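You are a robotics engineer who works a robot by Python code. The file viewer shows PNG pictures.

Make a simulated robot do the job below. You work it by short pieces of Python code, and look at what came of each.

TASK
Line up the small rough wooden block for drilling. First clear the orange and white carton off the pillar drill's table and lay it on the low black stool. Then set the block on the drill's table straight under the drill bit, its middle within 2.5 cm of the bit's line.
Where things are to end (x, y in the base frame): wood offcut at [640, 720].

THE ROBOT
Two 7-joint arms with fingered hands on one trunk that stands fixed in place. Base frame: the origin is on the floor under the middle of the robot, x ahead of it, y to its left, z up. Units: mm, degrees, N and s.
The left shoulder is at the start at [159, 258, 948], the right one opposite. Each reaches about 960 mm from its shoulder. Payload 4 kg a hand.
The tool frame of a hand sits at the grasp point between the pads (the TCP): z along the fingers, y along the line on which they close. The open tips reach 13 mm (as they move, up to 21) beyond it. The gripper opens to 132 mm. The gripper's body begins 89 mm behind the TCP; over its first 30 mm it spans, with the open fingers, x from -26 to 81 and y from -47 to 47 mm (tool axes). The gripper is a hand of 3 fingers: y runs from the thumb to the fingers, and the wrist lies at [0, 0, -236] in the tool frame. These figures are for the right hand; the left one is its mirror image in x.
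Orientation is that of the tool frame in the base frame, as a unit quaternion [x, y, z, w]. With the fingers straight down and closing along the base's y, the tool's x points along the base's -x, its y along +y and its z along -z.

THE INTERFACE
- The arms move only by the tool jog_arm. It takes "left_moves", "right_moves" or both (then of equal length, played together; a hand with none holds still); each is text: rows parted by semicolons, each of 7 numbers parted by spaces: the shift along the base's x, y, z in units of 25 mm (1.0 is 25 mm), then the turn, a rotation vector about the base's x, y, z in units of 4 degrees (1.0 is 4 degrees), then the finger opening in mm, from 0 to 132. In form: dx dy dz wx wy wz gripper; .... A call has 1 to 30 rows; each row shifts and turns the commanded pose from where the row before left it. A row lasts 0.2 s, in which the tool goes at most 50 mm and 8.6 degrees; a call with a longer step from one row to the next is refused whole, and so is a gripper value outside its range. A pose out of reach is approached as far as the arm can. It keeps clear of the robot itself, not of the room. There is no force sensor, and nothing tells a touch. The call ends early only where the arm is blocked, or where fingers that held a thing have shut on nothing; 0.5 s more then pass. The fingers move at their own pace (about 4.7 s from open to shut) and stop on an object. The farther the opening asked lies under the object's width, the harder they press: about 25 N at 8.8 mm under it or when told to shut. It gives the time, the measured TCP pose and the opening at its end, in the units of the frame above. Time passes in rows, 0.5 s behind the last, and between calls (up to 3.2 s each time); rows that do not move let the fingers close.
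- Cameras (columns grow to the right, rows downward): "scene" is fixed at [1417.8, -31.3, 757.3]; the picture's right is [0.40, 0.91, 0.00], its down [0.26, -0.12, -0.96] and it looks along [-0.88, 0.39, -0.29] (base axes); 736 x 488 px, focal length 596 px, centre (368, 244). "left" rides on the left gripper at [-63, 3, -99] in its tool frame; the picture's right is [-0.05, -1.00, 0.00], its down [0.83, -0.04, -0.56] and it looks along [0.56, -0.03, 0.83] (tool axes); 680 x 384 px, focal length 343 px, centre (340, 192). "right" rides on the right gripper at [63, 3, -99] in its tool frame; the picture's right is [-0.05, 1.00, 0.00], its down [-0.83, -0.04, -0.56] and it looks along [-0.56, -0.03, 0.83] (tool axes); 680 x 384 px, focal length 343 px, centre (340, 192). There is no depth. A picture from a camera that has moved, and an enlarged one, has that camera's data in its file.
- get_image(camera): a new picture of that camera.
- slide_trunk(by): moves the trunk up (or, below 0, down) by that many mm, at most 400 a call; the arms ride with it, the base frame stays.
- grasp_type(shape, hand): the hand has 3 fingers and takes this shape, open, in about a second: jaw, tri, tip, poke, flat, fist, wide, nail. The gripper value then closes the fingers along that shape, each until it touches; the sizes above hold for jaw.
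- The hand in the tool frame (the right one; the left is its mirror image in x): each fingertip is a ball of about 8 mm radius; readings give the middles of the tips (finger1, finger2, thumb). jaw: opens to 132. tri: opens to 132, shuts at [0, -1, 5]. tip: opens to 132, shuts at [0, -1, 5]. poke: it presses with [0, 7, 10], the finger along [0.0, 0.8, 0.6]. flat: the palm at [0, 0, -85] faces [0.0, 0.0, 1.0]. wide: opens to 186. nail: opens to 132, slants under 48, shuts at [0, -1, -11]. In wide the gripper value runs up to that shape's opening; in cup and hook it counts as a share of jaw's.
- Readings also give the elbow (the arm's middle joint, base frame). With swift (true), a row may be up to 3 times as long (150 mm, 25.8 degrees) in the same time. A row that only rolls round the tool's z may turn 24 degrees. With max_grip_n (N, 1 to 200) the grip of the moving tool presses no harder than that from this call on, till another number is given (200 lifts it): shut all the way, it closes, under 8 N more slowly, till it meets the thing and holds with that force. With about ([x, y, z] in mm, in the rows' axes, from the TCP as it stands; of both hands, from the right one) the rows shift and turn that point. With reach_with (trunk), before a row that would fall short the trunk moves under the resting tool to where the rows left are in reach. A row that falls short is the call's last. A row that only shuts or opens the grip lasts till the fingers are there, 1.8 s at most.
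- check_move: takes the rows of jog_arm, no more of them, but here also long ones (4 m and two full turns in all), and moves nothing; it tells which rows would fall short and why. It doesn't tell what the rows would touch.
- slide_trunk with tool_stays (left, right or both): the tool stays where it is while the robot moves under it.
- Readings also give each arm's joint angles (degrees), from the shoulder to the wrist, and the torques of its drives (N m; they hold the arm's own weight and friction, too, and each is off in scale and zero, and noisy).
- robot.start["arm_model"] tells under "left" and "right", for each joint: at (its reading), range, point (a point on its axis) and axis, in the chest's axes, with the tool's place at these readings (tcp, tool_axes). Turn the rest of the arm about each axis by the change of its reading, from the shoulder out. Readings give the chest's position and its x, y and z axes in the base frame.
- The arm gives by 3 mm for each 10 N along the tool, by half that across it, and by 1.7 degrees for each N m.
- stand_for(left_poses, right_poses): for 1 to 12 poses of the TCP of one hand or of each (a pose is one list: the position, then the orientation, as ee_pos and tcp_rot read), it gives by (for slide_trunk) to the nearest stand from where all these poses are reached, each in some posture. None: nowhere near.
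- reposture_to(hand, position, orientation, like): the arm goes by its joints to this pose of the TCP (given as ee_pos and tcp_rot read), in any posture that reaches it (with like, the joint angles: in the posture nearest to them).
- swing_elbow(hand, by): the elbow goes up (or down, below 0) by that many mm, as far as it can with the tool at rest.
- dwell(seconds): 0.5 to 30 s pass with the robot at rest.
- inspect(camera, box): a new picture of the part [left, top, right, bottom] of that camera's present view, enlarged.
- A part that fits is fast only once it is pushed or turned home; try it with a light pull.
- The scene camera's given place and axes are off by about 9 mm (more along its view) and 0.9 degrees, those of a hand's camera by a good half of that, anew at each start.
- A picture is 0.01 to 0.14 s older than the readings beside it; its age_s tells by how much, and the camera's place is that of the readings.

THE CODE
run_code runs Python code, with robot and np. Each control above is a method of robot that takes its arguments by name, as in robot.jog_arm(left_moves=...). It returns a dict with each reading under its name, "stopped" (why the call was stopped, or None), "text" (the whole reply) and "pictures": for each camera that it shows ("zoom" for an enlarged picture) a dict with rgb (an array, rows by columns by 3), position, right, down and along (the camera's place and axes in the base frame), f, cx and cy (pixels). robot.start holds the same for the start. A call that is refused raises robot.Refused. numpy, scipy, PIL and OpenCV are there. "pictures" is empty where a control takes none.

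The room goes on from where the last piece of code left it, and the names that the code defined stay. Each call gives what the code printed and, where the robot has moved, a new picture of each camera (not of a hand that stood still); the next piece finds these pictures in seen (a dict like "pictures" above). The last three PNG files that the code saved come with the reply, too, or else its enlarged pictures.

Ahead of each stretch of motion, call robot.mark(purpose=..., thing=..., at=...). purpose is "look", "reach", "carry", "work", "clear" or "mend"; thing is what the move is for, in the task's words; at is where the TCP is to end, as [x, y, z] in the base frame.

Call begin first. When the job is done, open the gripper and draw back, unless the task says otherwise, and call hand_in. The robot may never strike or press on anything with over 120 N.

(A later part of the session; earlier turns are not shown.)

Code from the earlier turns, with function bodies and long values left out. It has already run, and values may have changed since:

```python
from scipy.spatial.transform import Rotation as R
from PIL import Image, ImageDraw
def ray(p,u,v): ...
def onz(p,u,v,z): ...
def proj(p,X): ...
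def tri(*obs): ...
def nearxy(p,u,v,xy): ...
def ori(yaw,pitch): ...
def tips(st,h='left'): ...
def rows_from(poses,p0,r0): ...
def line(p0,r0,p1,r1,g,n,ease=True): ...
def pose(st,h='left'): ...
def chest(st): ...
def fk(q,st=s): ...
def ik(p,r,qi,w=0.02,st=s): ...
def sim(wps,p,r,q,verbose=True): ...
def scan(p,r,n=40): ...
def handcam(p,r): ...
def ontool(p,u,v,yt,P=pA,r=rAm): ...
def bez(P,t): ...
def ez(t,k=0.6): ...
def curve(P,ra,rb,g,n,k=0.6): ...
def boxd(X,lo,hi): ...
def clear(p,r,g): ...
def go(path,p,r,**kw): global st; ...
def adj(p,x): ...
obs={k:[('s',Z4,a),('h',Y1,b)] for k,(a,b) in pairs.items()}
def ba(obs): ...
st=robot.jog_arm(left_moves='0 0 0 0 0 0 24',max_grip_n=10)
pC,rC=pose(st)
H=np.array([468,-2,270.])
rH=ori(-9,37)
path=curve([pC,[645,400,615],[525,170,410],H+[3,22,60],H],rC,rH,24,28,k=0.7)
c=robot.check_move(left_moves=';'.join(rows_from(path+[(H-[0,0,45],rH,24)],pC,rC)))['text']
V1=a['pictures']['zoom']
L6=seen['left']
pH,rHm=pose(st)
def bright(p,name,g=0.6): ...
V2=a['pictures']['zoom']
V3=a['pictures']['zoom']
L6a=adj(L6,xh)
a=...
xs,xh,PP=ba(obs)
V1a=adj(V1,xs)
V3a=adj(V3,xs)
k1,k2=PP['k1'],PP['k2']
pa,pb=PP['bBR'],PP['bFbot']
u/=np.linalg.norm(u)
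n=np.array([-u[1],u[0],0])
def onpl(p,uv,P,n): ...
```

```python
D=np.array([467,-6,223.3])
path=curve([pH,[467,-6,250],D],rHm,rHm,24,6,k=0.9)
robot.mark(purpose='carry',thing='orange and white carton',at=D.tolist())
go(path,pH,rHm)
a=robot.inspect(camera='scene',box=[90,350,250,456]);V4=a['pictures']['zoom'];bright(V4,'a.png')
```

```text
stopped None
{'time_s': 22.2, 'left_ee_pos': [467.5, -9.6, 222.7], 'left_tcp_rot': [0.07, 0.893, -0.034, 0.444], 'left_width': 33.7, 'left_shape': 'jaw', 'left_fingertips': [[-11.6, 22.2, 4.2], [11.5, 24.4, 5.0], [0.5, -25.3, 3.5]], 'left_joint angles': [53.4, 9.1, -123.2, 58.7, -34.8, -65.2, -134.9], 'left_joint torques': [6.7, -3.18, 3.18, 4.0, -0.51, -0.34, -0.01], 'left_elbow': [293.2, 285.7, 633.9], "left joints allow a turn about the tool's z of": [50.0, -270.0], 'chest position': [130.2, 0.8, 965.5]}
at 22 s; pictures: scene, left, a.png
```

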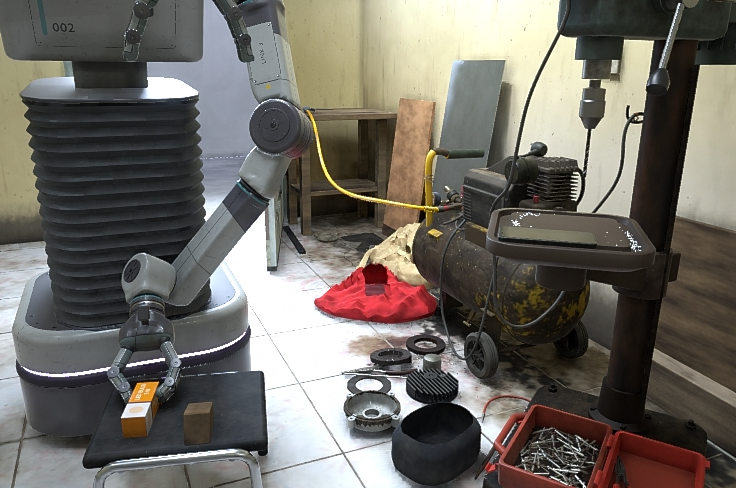

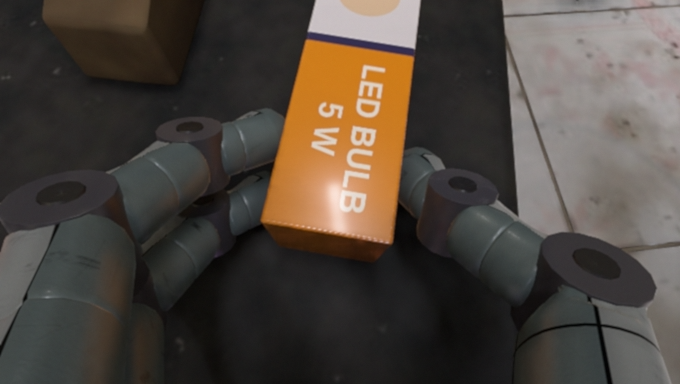

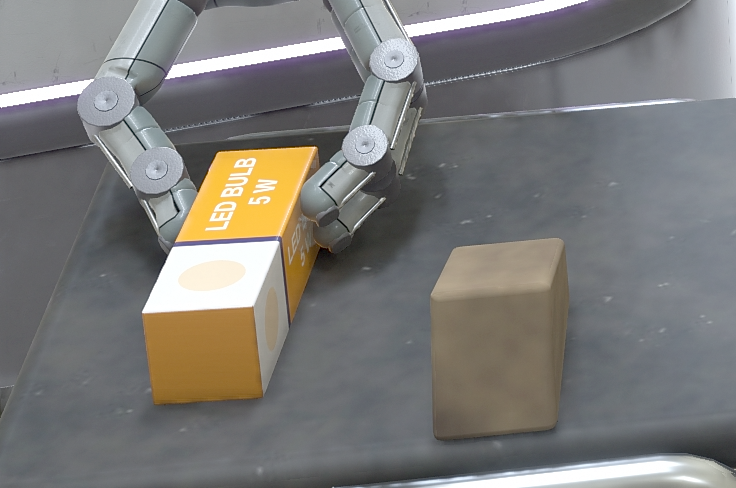

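```python
L7=seen['left'];stD=st;pD,rD=pose(st)
L7a=adj(L7,xh)
f1=nearxy(L7a,177,84,PP['bBR'][:2]);f2=nearxy(L7a,87,77,PP['bBL'][:2]);print('block foot',f1,f2)
print('carton top',tri((adj(V4,xs),218,152),(L7a,394,243)),tri((adj(V4,xs),317,147),(L7a,262,222)))
ct=tri((adj(V4,xs),218,152),(L7a,394,243))[0][2]
assert ct<238.5
bu=np.array([np.cos(np.radians(-13.5)),np.sin(np.radians(-13.5)),0]);bc=np.array([564,62.3,0])
rK=ori(-13.5,40);E=bc-70*bu+[0,0,250]
path=curve([pD,pD+[-25,6,50],[425,10,290],[450,88,275],E],rD,rK,60,12)
print([p for p,_,_ in path])
c=robot.check_move(left_moves=';'.join(rows_from(path+[(bc-3*bu+[0,0,225],rK,60)],pD,rD)))['text'];print(c)
assert c.startswith('every row')
robot.mark(purpose='clear',thing='orange and white carton',at=pD.tolist())
st=robot.jog_arm(left_moves='0 0 0 0 0 0 60');print(st['left_width'])
assert st['left_width']>50
robot.mark(purpose='reach',thing='small rough wooden block',at=E.tolist())
go(path,pD,rD)
a=robot.inspect(camera='scene',box=[90,350,250,456]);V5=a['pictures']['zoom'];bright(V5,'a.png')
```

```text
block foot [524.3  51.8 198.2] [531.2  89.6 198. ]
carton top (array([439.8, -20. , 237.3]), [np.float64(1.3), np.float64(1.3)]) (array([449.1,  13.5, 236.2]), [np.float64(1.4), np.float64(1.4)])
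[array([463.1,  -8.4, 231.3]), array([457.1,  -6.1, 242.5]), array([450.8,  -1.9, 254.1]), array([445.3,   5.2, 264.3]), array([442.3,  15.6, 271.6]), array([442.7,  29.2, 275.2]), array([447. ,  44.4, 275.1]), array([455. ,  58.9, 271.9]), array([465.6,  70.3, 266.5]), array([477.2,  77.1, 260.3]), array([487.9,  79.3, 254.4]), array([495.9,  78.6, 250. ])]
every row is in reach
left fingertips at the last pose, as now bent (base frame): [[577.0, 85.0, 231.0], [563.0, 89.0, 212.0], [558.0, 40.0, 222.0]]
58.6
stopped None
{'time_s': 26.3, 'left_ee_pos': [494.9, 80.9, 247.8], 'left_tcp_rot': [0.108, 0.9, -0.051, 0.419], 'left_width': 59.3, 'left_shape': 'jaw', 'left_fingertips': [[-11.8, 38.6, 5.3], [11.8, 36.8, 5.3], [0.0, -38.5, 3.7]], 'left_joint angles': [62.2, 25.5, -124.9, 75.2, -38.3, -58.8, -136.4], 'left_joint torques': [9.03, 0.62, 4.25, 4.46, -0.52, -0.49, -0.1], 'left_elbow': [328.2, 376.8, 677.3], "left joints allow a turn about the tool's z of": [50.0, -340.0], 'chest position': [130.8, 1.3, 965.1]}
at 26 s; pictures: scene, left, a.png
```

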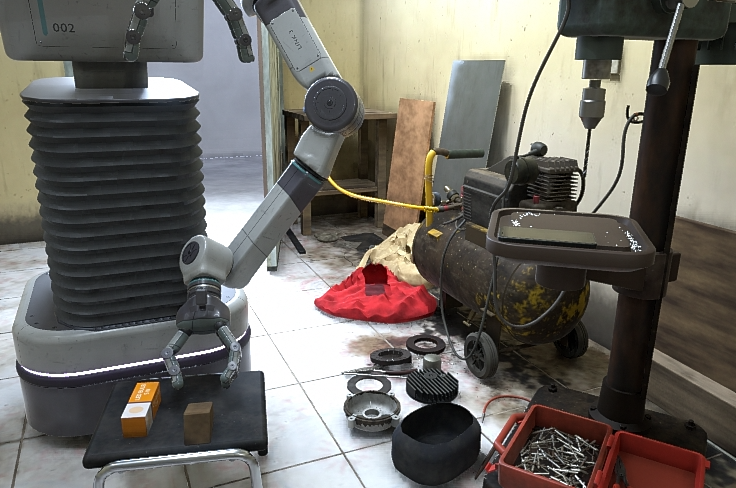

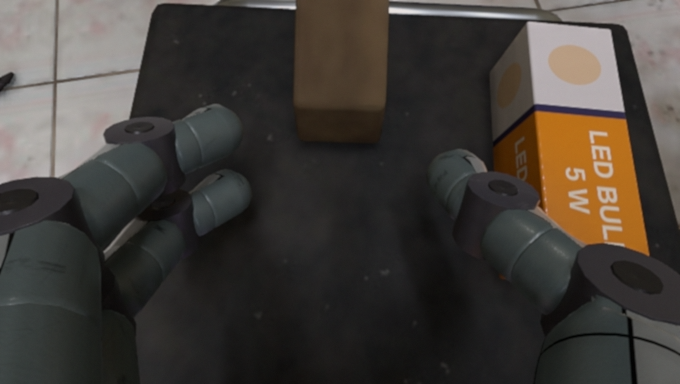

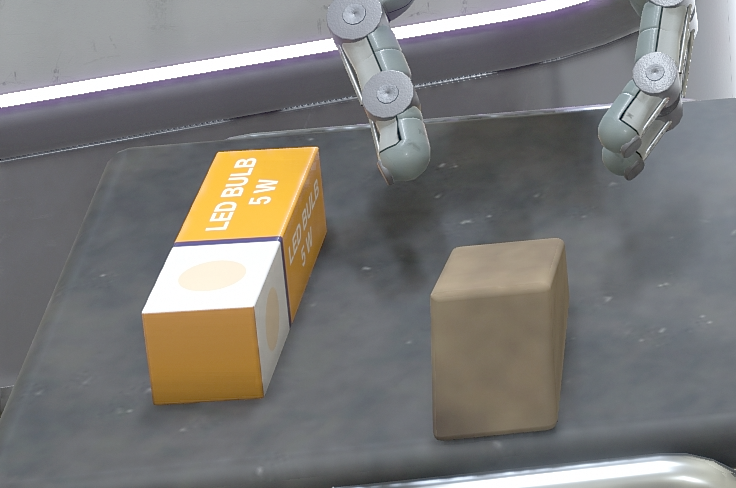

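```python
L8=seen['left'];stE=st;pE,rE=pose(st);L8a=adj(L8,xh)
b1,b2=onz(L8a,294,108,227),onz(L8a,386,109,227);print(b1,b2,onz(L8a,299,141,200),onz(L8a,380,143,200))
bc2=(b1+b2)/2+36.5*bu;print(bc2)
K=np.r_[bc2[:2],225.]-1*bu
assert np.linalg.norm(K[:2]-bc[:2])<6
robot.mark(purpose='reach',thing='small rough wooden block',at=K.tolist())
path=curve([pE,K-30*bu+[0,0,8],K],rE,rK,60,7)+[(K,rK,60),(K,rK,26)]
go(path,pE,rE,max_grip_n=14)
a=robot.inspect(camera='scene',box=[110,350,270,456]);V6=a['pictures']['zoom'];bright(V6,'a.png')
```

```text
[531.6  87.7 227. ] [524.7  51.2 227. ] [529.7  88.  200. ] [521.8  50.1 200. ]
[563.6  60.9 227. ]
stopped None
{'time_s': 29.3, 'left_ee_pos': [563.6, 61.8, 227.3], 'left_tcp_rot': [0.104, 0.901, -0.048, 0.419], 'left_width': 35.3, 'left_shape': 'jaw', 'left_fingertips': [[-12.6, 26.2, 5.0], [12.2, 24.1, 4.5], [0.2, -25.0, 4.7]], 'left_joint angles': [63.4, 18.6, -122.4, 62.1, -35.6, -50.1, -134.8], 'left_joint torques': [11.27, -1.19, 4.84, 3.6, -0.48, -0.64, -0.06], 'left_elbow': [343.8, 340.7, 671.1], "left joints allow a turn about the tool's z of": [50.0, -330.0], 'chest position': [131.0, 1.2, 965.0]}
at 29 s; pictures: scene, left, a.png
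```

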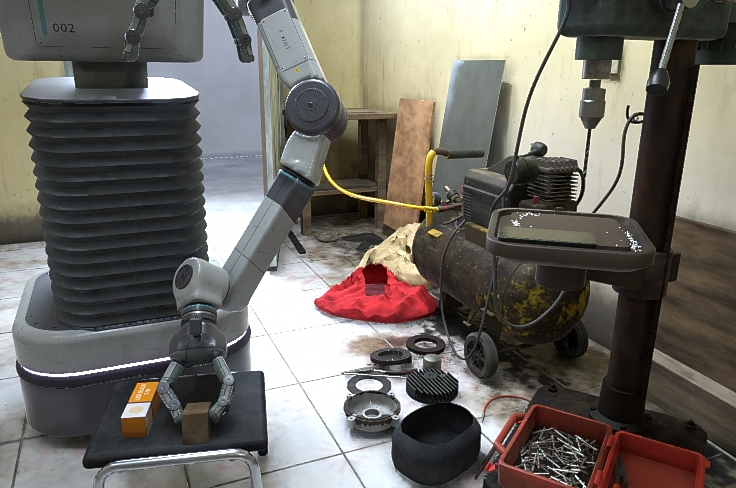

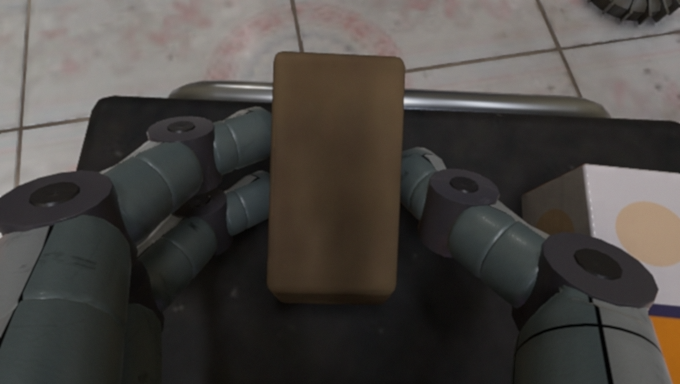

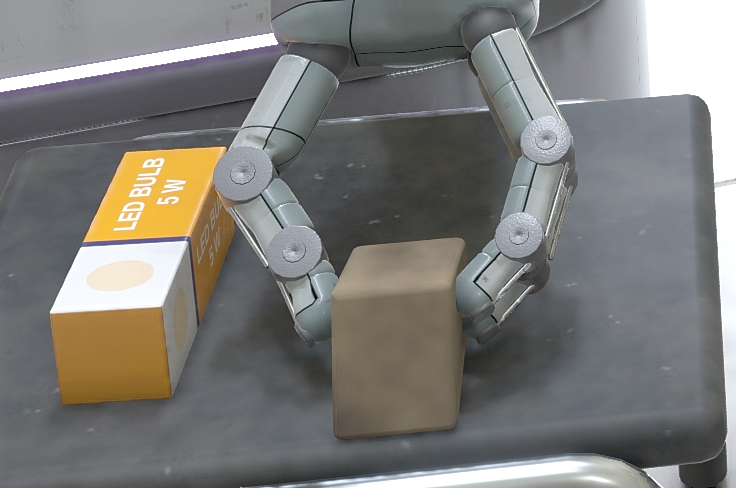

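```python
L9=seen['left'];stK=st;pK,rKm=pose(st);L9a=adj(L9,xh)
cor=[onz(L9a,266,292,227),onz(L9a,397,294,227),onz(L9a,274,51,254),onz(L9a,405,56,254)];print(cor)
blk_t=rKm.inv().apply(np.r_[np.mean(cor,0)[:2],200.2]-pK);print(np.mean(cor,0),blk_t)
F=np.array([645,620,551.]);rF=R.from_euler('z',103,degrees=True)*rKm;print(rF.as_matrix().round(3).tolist())
path=curve([pK,pK+[0,0,110],[560,190,450],[650,420,615],F],rKm,rF,26,28,k=0.7)
for p,r,g in path[:5]+path[-11:]: print(p,clear(p,r,38))
T=np.array([639.3,720,490])-rF.apply(blk_t);print(T,clear(T,rF,60),clear(T+[0,-5,8],rF,38))
c=robot.check_move(left_moves=';'.join(rows_from(path+[(T,rF,26)],pK,rKm)))['text'];print(c)
assert c.startswith('every row')
assert all(p[2]>540 for p,_,_ in path if p[1]>440)
robot.mark(purpose='carry',thing='small rough wooden block',at=F.tolist())
go(path,pK,rKm)
a=robot.inspect(camera='scene',box=[470,100,660,240]);U1=a['pictures']['zoom']
```

```text
[array([532.,  86., 227.]), array([524.4,  49. , 227. ]), array([590.7,  72. , 254. ]), array([583.9,  38.2, 254. ])]
[557.8  61.3 240.5] [24.3 -1.8 13.2]
[[-0.002, -1.0, 0.002], [-0.644, 0.003, 0.765], [-0.765, 0.001, -0.644]]
[563.6  61.9 233.2] {'fing': (546, 665), 'body': (511, 640), 'cam': (543, 656), 'wrist': (484, 619)}
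[563.6  62.6 241.2] {'fing': (545, 663), 'body': (512, 641), 'cam': (543, 655), 'wrist': (489, 622)}
[563.6  64.1 251.4] {'fing': (542, 660), 'body': (514, 642), 'cam': (542, 653), 'wrist': (495, 625)}
[563.7  66.9 263.4] {'fing': (538, 655), 'body': (515, 642), 'cam': (540, 650), 'wrist': (499, 625)}
[563.8  71.4 277.3] {'fing': (533, 649), 'body': (516, 640), 'cam': (537, 646), 'wrist': (501, 625)}
[616.1 368.5 528.4] {'fing': (213, 303), 'body': (273, 357), 'cam': (270, 338), 'wrist': (333, 402)}
[622.6 403.1 541.2] {'fing': (181, 269), 'body': (244, 325), 'cam': (239, 303), 'wrist': (307, 371)}
[628.6 437.  551.1] {'fing': (150, 237), 'body': (215, 294), 'cam': (209, 269), 'wrist': (280, 342)}
[633.7 469.6 558.2] {'fing': (122, 207), 'body': (188, 264), 'cam': (180, 237), 'wrist': (255, 313)}
[637.9 500.2 562.4] {'fing': (96, 178), 'body': (161, 236), 'cam': (154, 208), 'wrist': (231, 287)}
[641.1 528.4 564. ] {'fing': (74, 153), 'body': (137, 211), 'cam': (130, 182), 'wrist': (208, 262)}
[643.2 553.8 563.3] {'fing': (57, 129), 'body': (116, 188), 'cam': (108, 160), 'wrist': (187, 238)}
[644.5 575.9 561.1] {'fing': (46, 108), 'body': (97, 167), 'cam': (90, 141), 'wrist': (168, 218)}
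[645.1 594.5 557.8] {'fing': (41, 90), 'body': (82, 150), 'cam': (75, 126), 'wrist': (152, 201)}
[645.2 609.3 554.2] {'fing': (39, 76), 'body': (70, 136), 'cam': (64, 113), 'wrist': (139, 187)}
[645. 620. 551.] {'fing': (37, 65), 'body': (61, 126), 'cam': (57, 102), 'wrist': (129, 178)}
[637.5 725.6 517.1] {'fing': (27, 2), 'body': (16, 36), 'cam': (40, 4), 'wrist': (19, 84)} {'fing': (34, -1), 'body': (15, 41), 'cam': (38, 4), 'wrist': (25, 89)}
every row is in reach
left fingertips at the last pose, as now bent (base frame): [[612.0, 736.0, 523.0], [612.0, 721.0, 504.0], [663.0, 727.0, 514.0]]
stopped None
{'time_s': 35.5, 'left_ee_pos': [644.6, 621.0, 550.8], 'left_tcp_rot': [-0.637, 0.643, 0.3, 0.302], 'left_width': 34.9, 'left_shape': 'jaw', 'left_fingertips': [[-12.2, 25.1, 5.3], [12.2, 24.1, 4.5], [-0.2, -26.0, 4.4]], 'left_joint angles': [72.7, 63.3, -74.3, 91.7, 26.5, -95.0, -142.9], 'left_joint torques': [15.63, 9.55, 10.1, 2.12, -1.2, -0.69, -0.11], 'left_elbow': [294.6, 548.8, 825.9], "left joints allow a turn about the tool's z of": [30.0, -360.0], 'chest position': [131.9, 2.4, 963.3]}
at 36 s; pictures: scene, left, 061_zoom.png
```

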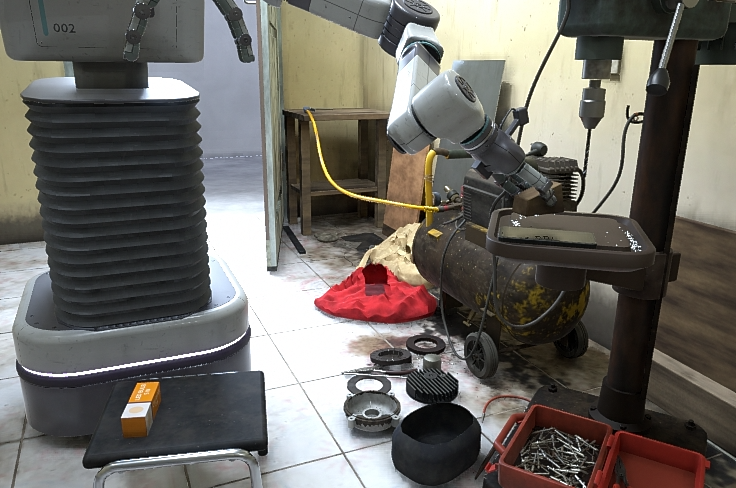

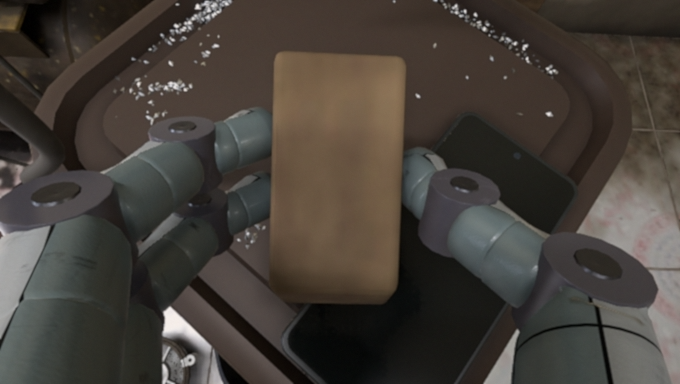

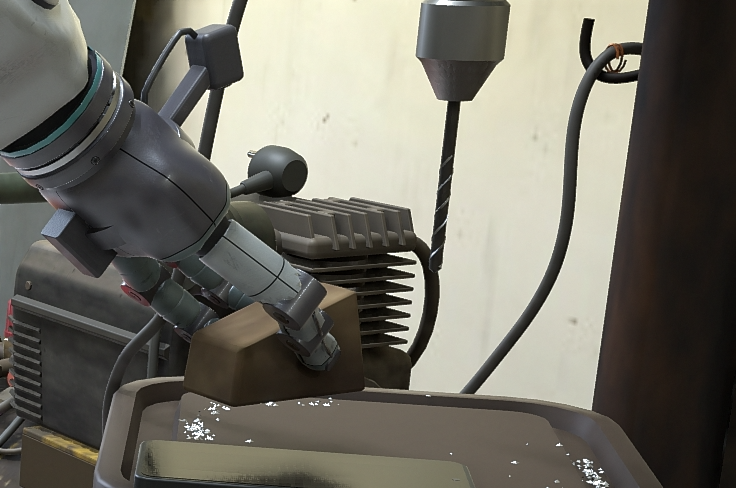

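```python
L10=seen['left'];stF=st;pF,rFm=pose(st);L10a=adj(L10,xh);U1a=adj(U1,xs)
print(tri((U1a,234,350),(L10a,398,293)),tri((U1a,191,337),(L10a,268,291)),tri((U1a,357,289),(L10a,406,57)))
xr=tri((U1a,234,350),(L10a,398,293))[0][0]
pts=[onpl(U1a,uv,np.array([xr,0,0]),np.array([1.,0,0])) for uv in [(229,406),(364,389),(357,289),(234,350)]];print(pts,pF)
print([onpl(U1a,uv,np.array([pF[0]+10,0,0]),np.array([1.,0,0]))-pF for uv in [(244,78),(236,27),(222,24)]])
```

```text
(array([664.3, 583.5, 549.1]), [np.float64(2.3), np.float64(2.3)]) (array([627.8, 584.5, 547.5]), [np.float64(0.2), np.float64(0.2)]) (array([664.5, 648.3, 572.6]), [np.float64(0.4), np.float64(0.4)])
[array([664.3, 580.5, 522.7]), array([664.3, 659.5, 523.7]), array([664.3, 648.9, 572.7]), array([664.3, 580.6, 549.1])] [644.6 621.  550.8]
[array([ 10. , -40.2, 120. ]), array([ 10. , -47. , 142.3]), array([ 10. , -54.7, 143.7])]
at 36 s; pictures: none, as the robot has not moved
```

```python
T=np.array([638.4,720,517.2])
path=curve([pF,[641,665,531],[638.4,720,533],T],rFm,rFm,26,10,k=0.8)
for p,r,g in path: print(p,clear(p,r,38))
robot.mark(purpose='carry',thing='small rough wooden block',at=T.tolist())
go(path,pF,rFm)
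a=robot.inspect(camera='scene',box=[515,140,665,240]);U2=a['pictures']['zoom'];bright(U2,'a.png',0.7)
```

```text
[644.1 626.7 548.4] {'fing': (36, 59), 'body': (55, 121), 'cam': (52, 96), 'wrist': (123, 174)}
[643.3 637.6 544.4] {'fing': (34, 49), 'body': (45, 111), 'cam': (45, 85), 'wrist': (111, 164)}
[642.3 652.7 540. ] {'fing': (32, 36), 'body': (33, 99), 'cam': (39, 70), 'wrist': (96, 151)}
[641.2 669.9 536. ] {'fing': (29, 23), 'body': (23, 84), 'cam': (36, 53), 'wrist': (78, 137)}
[640.1 687.  532.5] {'fing': (27, 15), 'body': (20, 71), 'cam': (33, 36), 'wrist': (61, 123)}
[639.3 701.5 529.2] {'fing': (30, 8), 'body': (18, 61), 'cam': (33, 22), 'wrist': (46, 109)}
[638.8 711.9 525.8] {'fing': (32, 4), 'body': (17, 51), 'cam': (36, 13), 'wrist': (35, 99)}
[638.5 717.6 522.3] {'fing': (34, 3), 'body': (16, 45), 'cam': (38, 9), 'wrist': (29, 93)}
[638.4 719.7 519.1] {'fing': (35, 5), 'body': (16, 43), 'cam': (38, 8), 'wrist': (26, 91)}
[638.4 720.  517.2] {'fing': (36, 6), 'body': (17, 43), 'cam': (39, 9), 'wrist': (25, 91)}
stopped None
{'time_s': 37.8, 'left_ee_pos': [639.5, 718.2, 517.2], 'left_tcp_rot': [0.641, -0.639, -0.302, -0.299], 'left_width': 34.9, 'left_shape': 'jaw', 'left_fingertips': [[-12.2, 25.1, 5.3], [12.2, 24.1, 4.5], [-0.2, -26.0, 4.4]], 'left_joint angles': [71.9, 64.6, -76.4, 78.1, 27.2, -80.8, -147.0], 'left_joint torques': [13.39, 10.64, 8.44, 0.88, -0.86, -0.09, 0.01], 'left_elbow': [283.1, 552.3, 827.2], "left joints allow a turn about the tool's z of": [30.0, -360.0], 'chest position': [131.2, 1.9, 963.9]}
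at 38 s; pictures: scene, left, a.png
```

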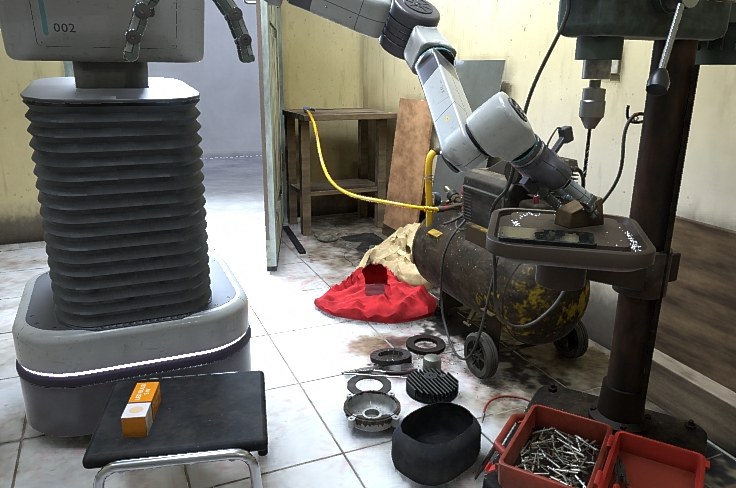

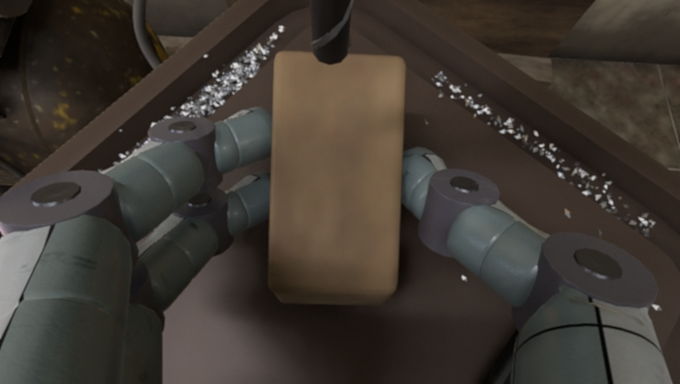

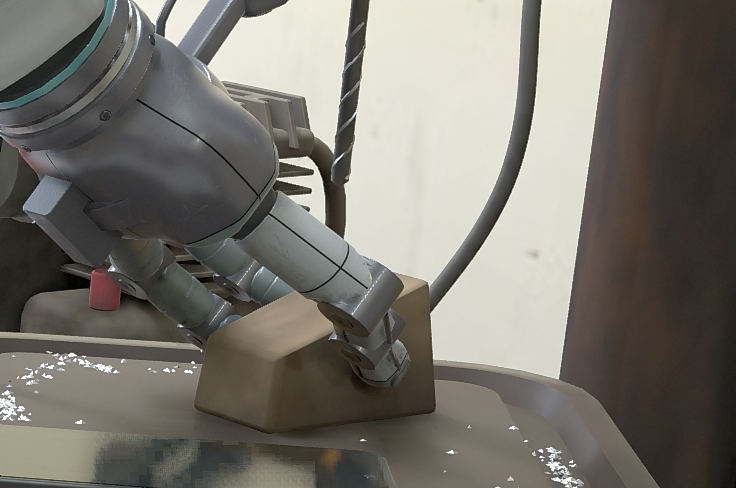

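```python
stT=st;pT,rT=pose(st);U2a=adj(U2,xs)
print([onz(U2a,*uv,490) for uv in [(194,408),(268,434),(436,411)]])
Q=np.array([646,520,595.])
path=curve([pT,pT+[1,-60,14],[646,590,565],Q],rT,rT,58,10)
print([clear(p,r,58) for p,r,g in path])
robot.mark(purpose='clear',thing='small rough wooden block',at=Q.tolist())
st=robot.jog_arm(left_moves='0 0 0 0 0 0 58');print(st['left_width'])
assert st['left_width']>50
go(path,pT,rT)
a=robot.inspect(camera='scene',box=[470,130,690,290]);U3=a['pictures']['zoom'];bright(U3,'a.png',0.8)
a=robot.inspect(camera='scene',box=[70,350,290,488]);U4=a['pictures']['zoom'];bright(U4,'b.png',0.8)
```

```text
[array([619.6, 681.8, 490. ]), array([657.8, 681.8, 490. ]), array([655.7, 760.6, 490. ])]
[{'fing': (26, 12), 'body': (20, 55), 'cam': (38, 18), 'wrist': (38, 103)}, {'fing': (21, 18), 'body': (21, 70), 'cam': (35, 32), 'wrist': (55, 119)}, {'fing': (21, 26), 'body': (23, 85), 'cam': (37, 51), 'wrist': (76, 137)}, {'fing': (24, 40), 'body': (37, 103), 'cam': (41, 75), 'wrist': (101, 155)}, {'fing': (26, 63), 'body': (59, 124), 'cam': (55, 100), 'wrist': (128, 177)}, {'fing': (30, 88), 'body': (84, 148), 'cam': (76, 124), 'wrist': (155, 200)}, {'fing': (38, 113), 'body': (108, 172), 'cam': (99, 143), 'wrist': (182, 223)}, {'fing': (55, 135), 'body': (130, 194), 'cam': (121, 161), 'wrist': (206, 244)}, {'fing': (71, 148), 'body': (148, 210), 'cam': (139, 177), 'wrist': (225, 261)}, {'fing': (82, 157), 'body': (160, 219), 'cam': (151, 188), 'wrist': (237, 273)}]
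57.1
stopped None
{'time_s': 42.4, 'left_ee_pos': [645.3, 519.1, 596.5], 'left_tcp_rot': [-0.639, 0.642, 0.298, 0.3], 'left_width': 57.2, 'left_shape': 'jaw', 'left_fingertips': [[-12.0, 37.4, 5.1], [12.0, 35.5, 5.1], [0.3, -37.7, 4.8]], 'left_joint angles': [76.4, 58.8, -74.0, 102.5, 28.7, -110.5, -138.3], 'left_joint torques': [15.51, 6.93, 9.96, 3.02, -0.95, -0.64, -0.12], 'left_elbow': [321.3, 534.9, 823.0], "left joints allow a turn about the tool's z of": [40.0, -360.0], 'chest position': [130.7, 1.6, 963.8]}
at 42 s; pictures: scene, left, a.png, b.png
```

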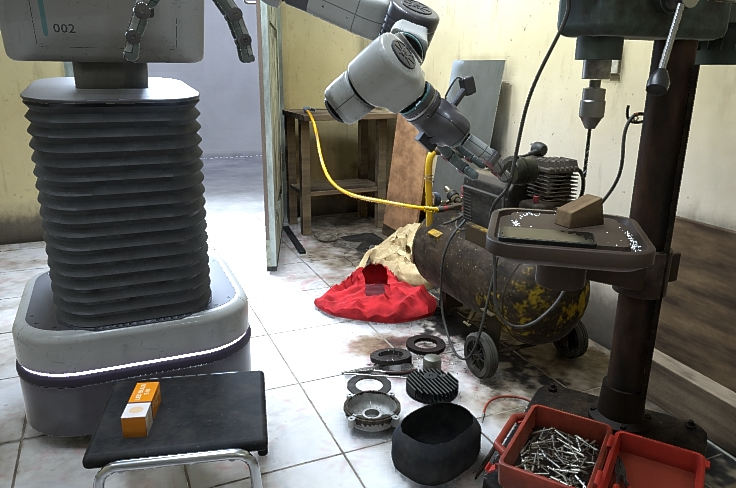

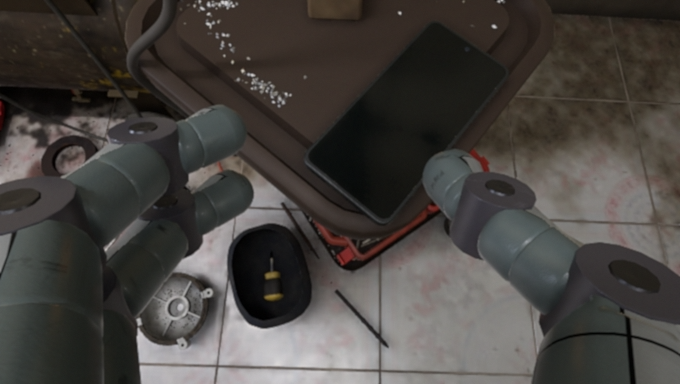

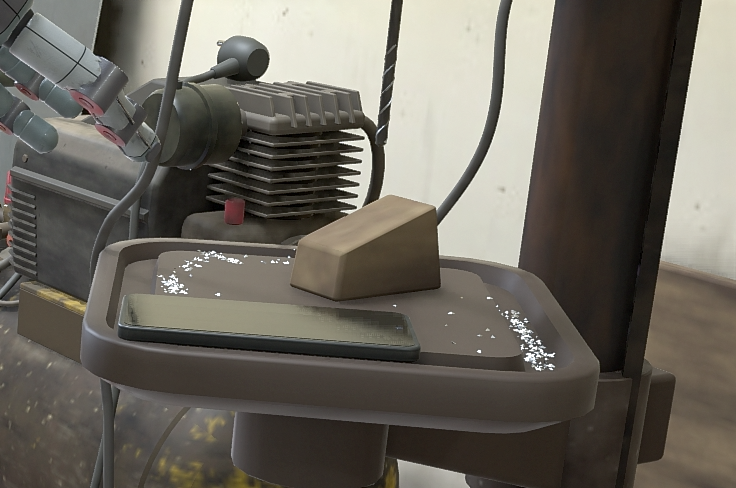

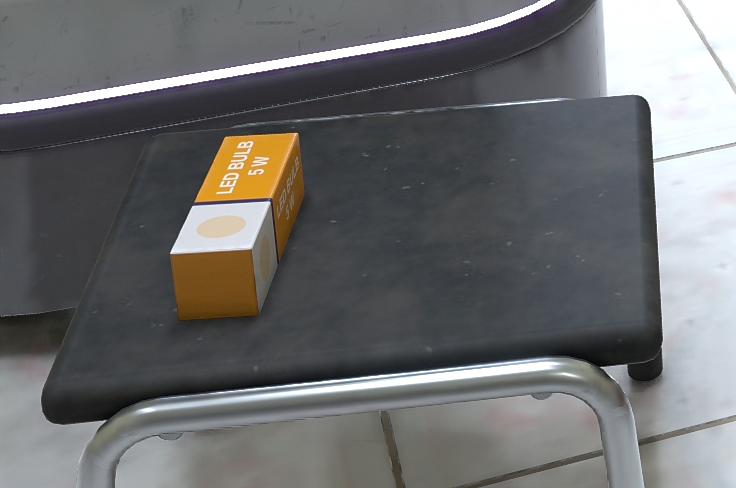

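```python
U3a=adj(U3,xs);P=[onz(U3a,*uv,490) for uv in [(289,285),(336,301),(441,287)]]
m=(P[0]+P[2])/2;print(P,m,np.linalg.norm(m[:2]-[640,720]))
La=adj(seen['left'],xh);print(onz(La,307,18,490),onz(La,361,20,490))
```

```text
[array([618.5, 682.2, 490. ]), array([656.5, 682.9, 490. ]), array([655.1, 761.3, 490. ])] [636.8 721.7 490. ] 3.640366241279619
[621.5 680.9 490. ] [662.1 682.1 490. ]
at 42 s; pictures: none, as the robot has not moved
```

Request:
hand_in()

```text
Handed in.
```

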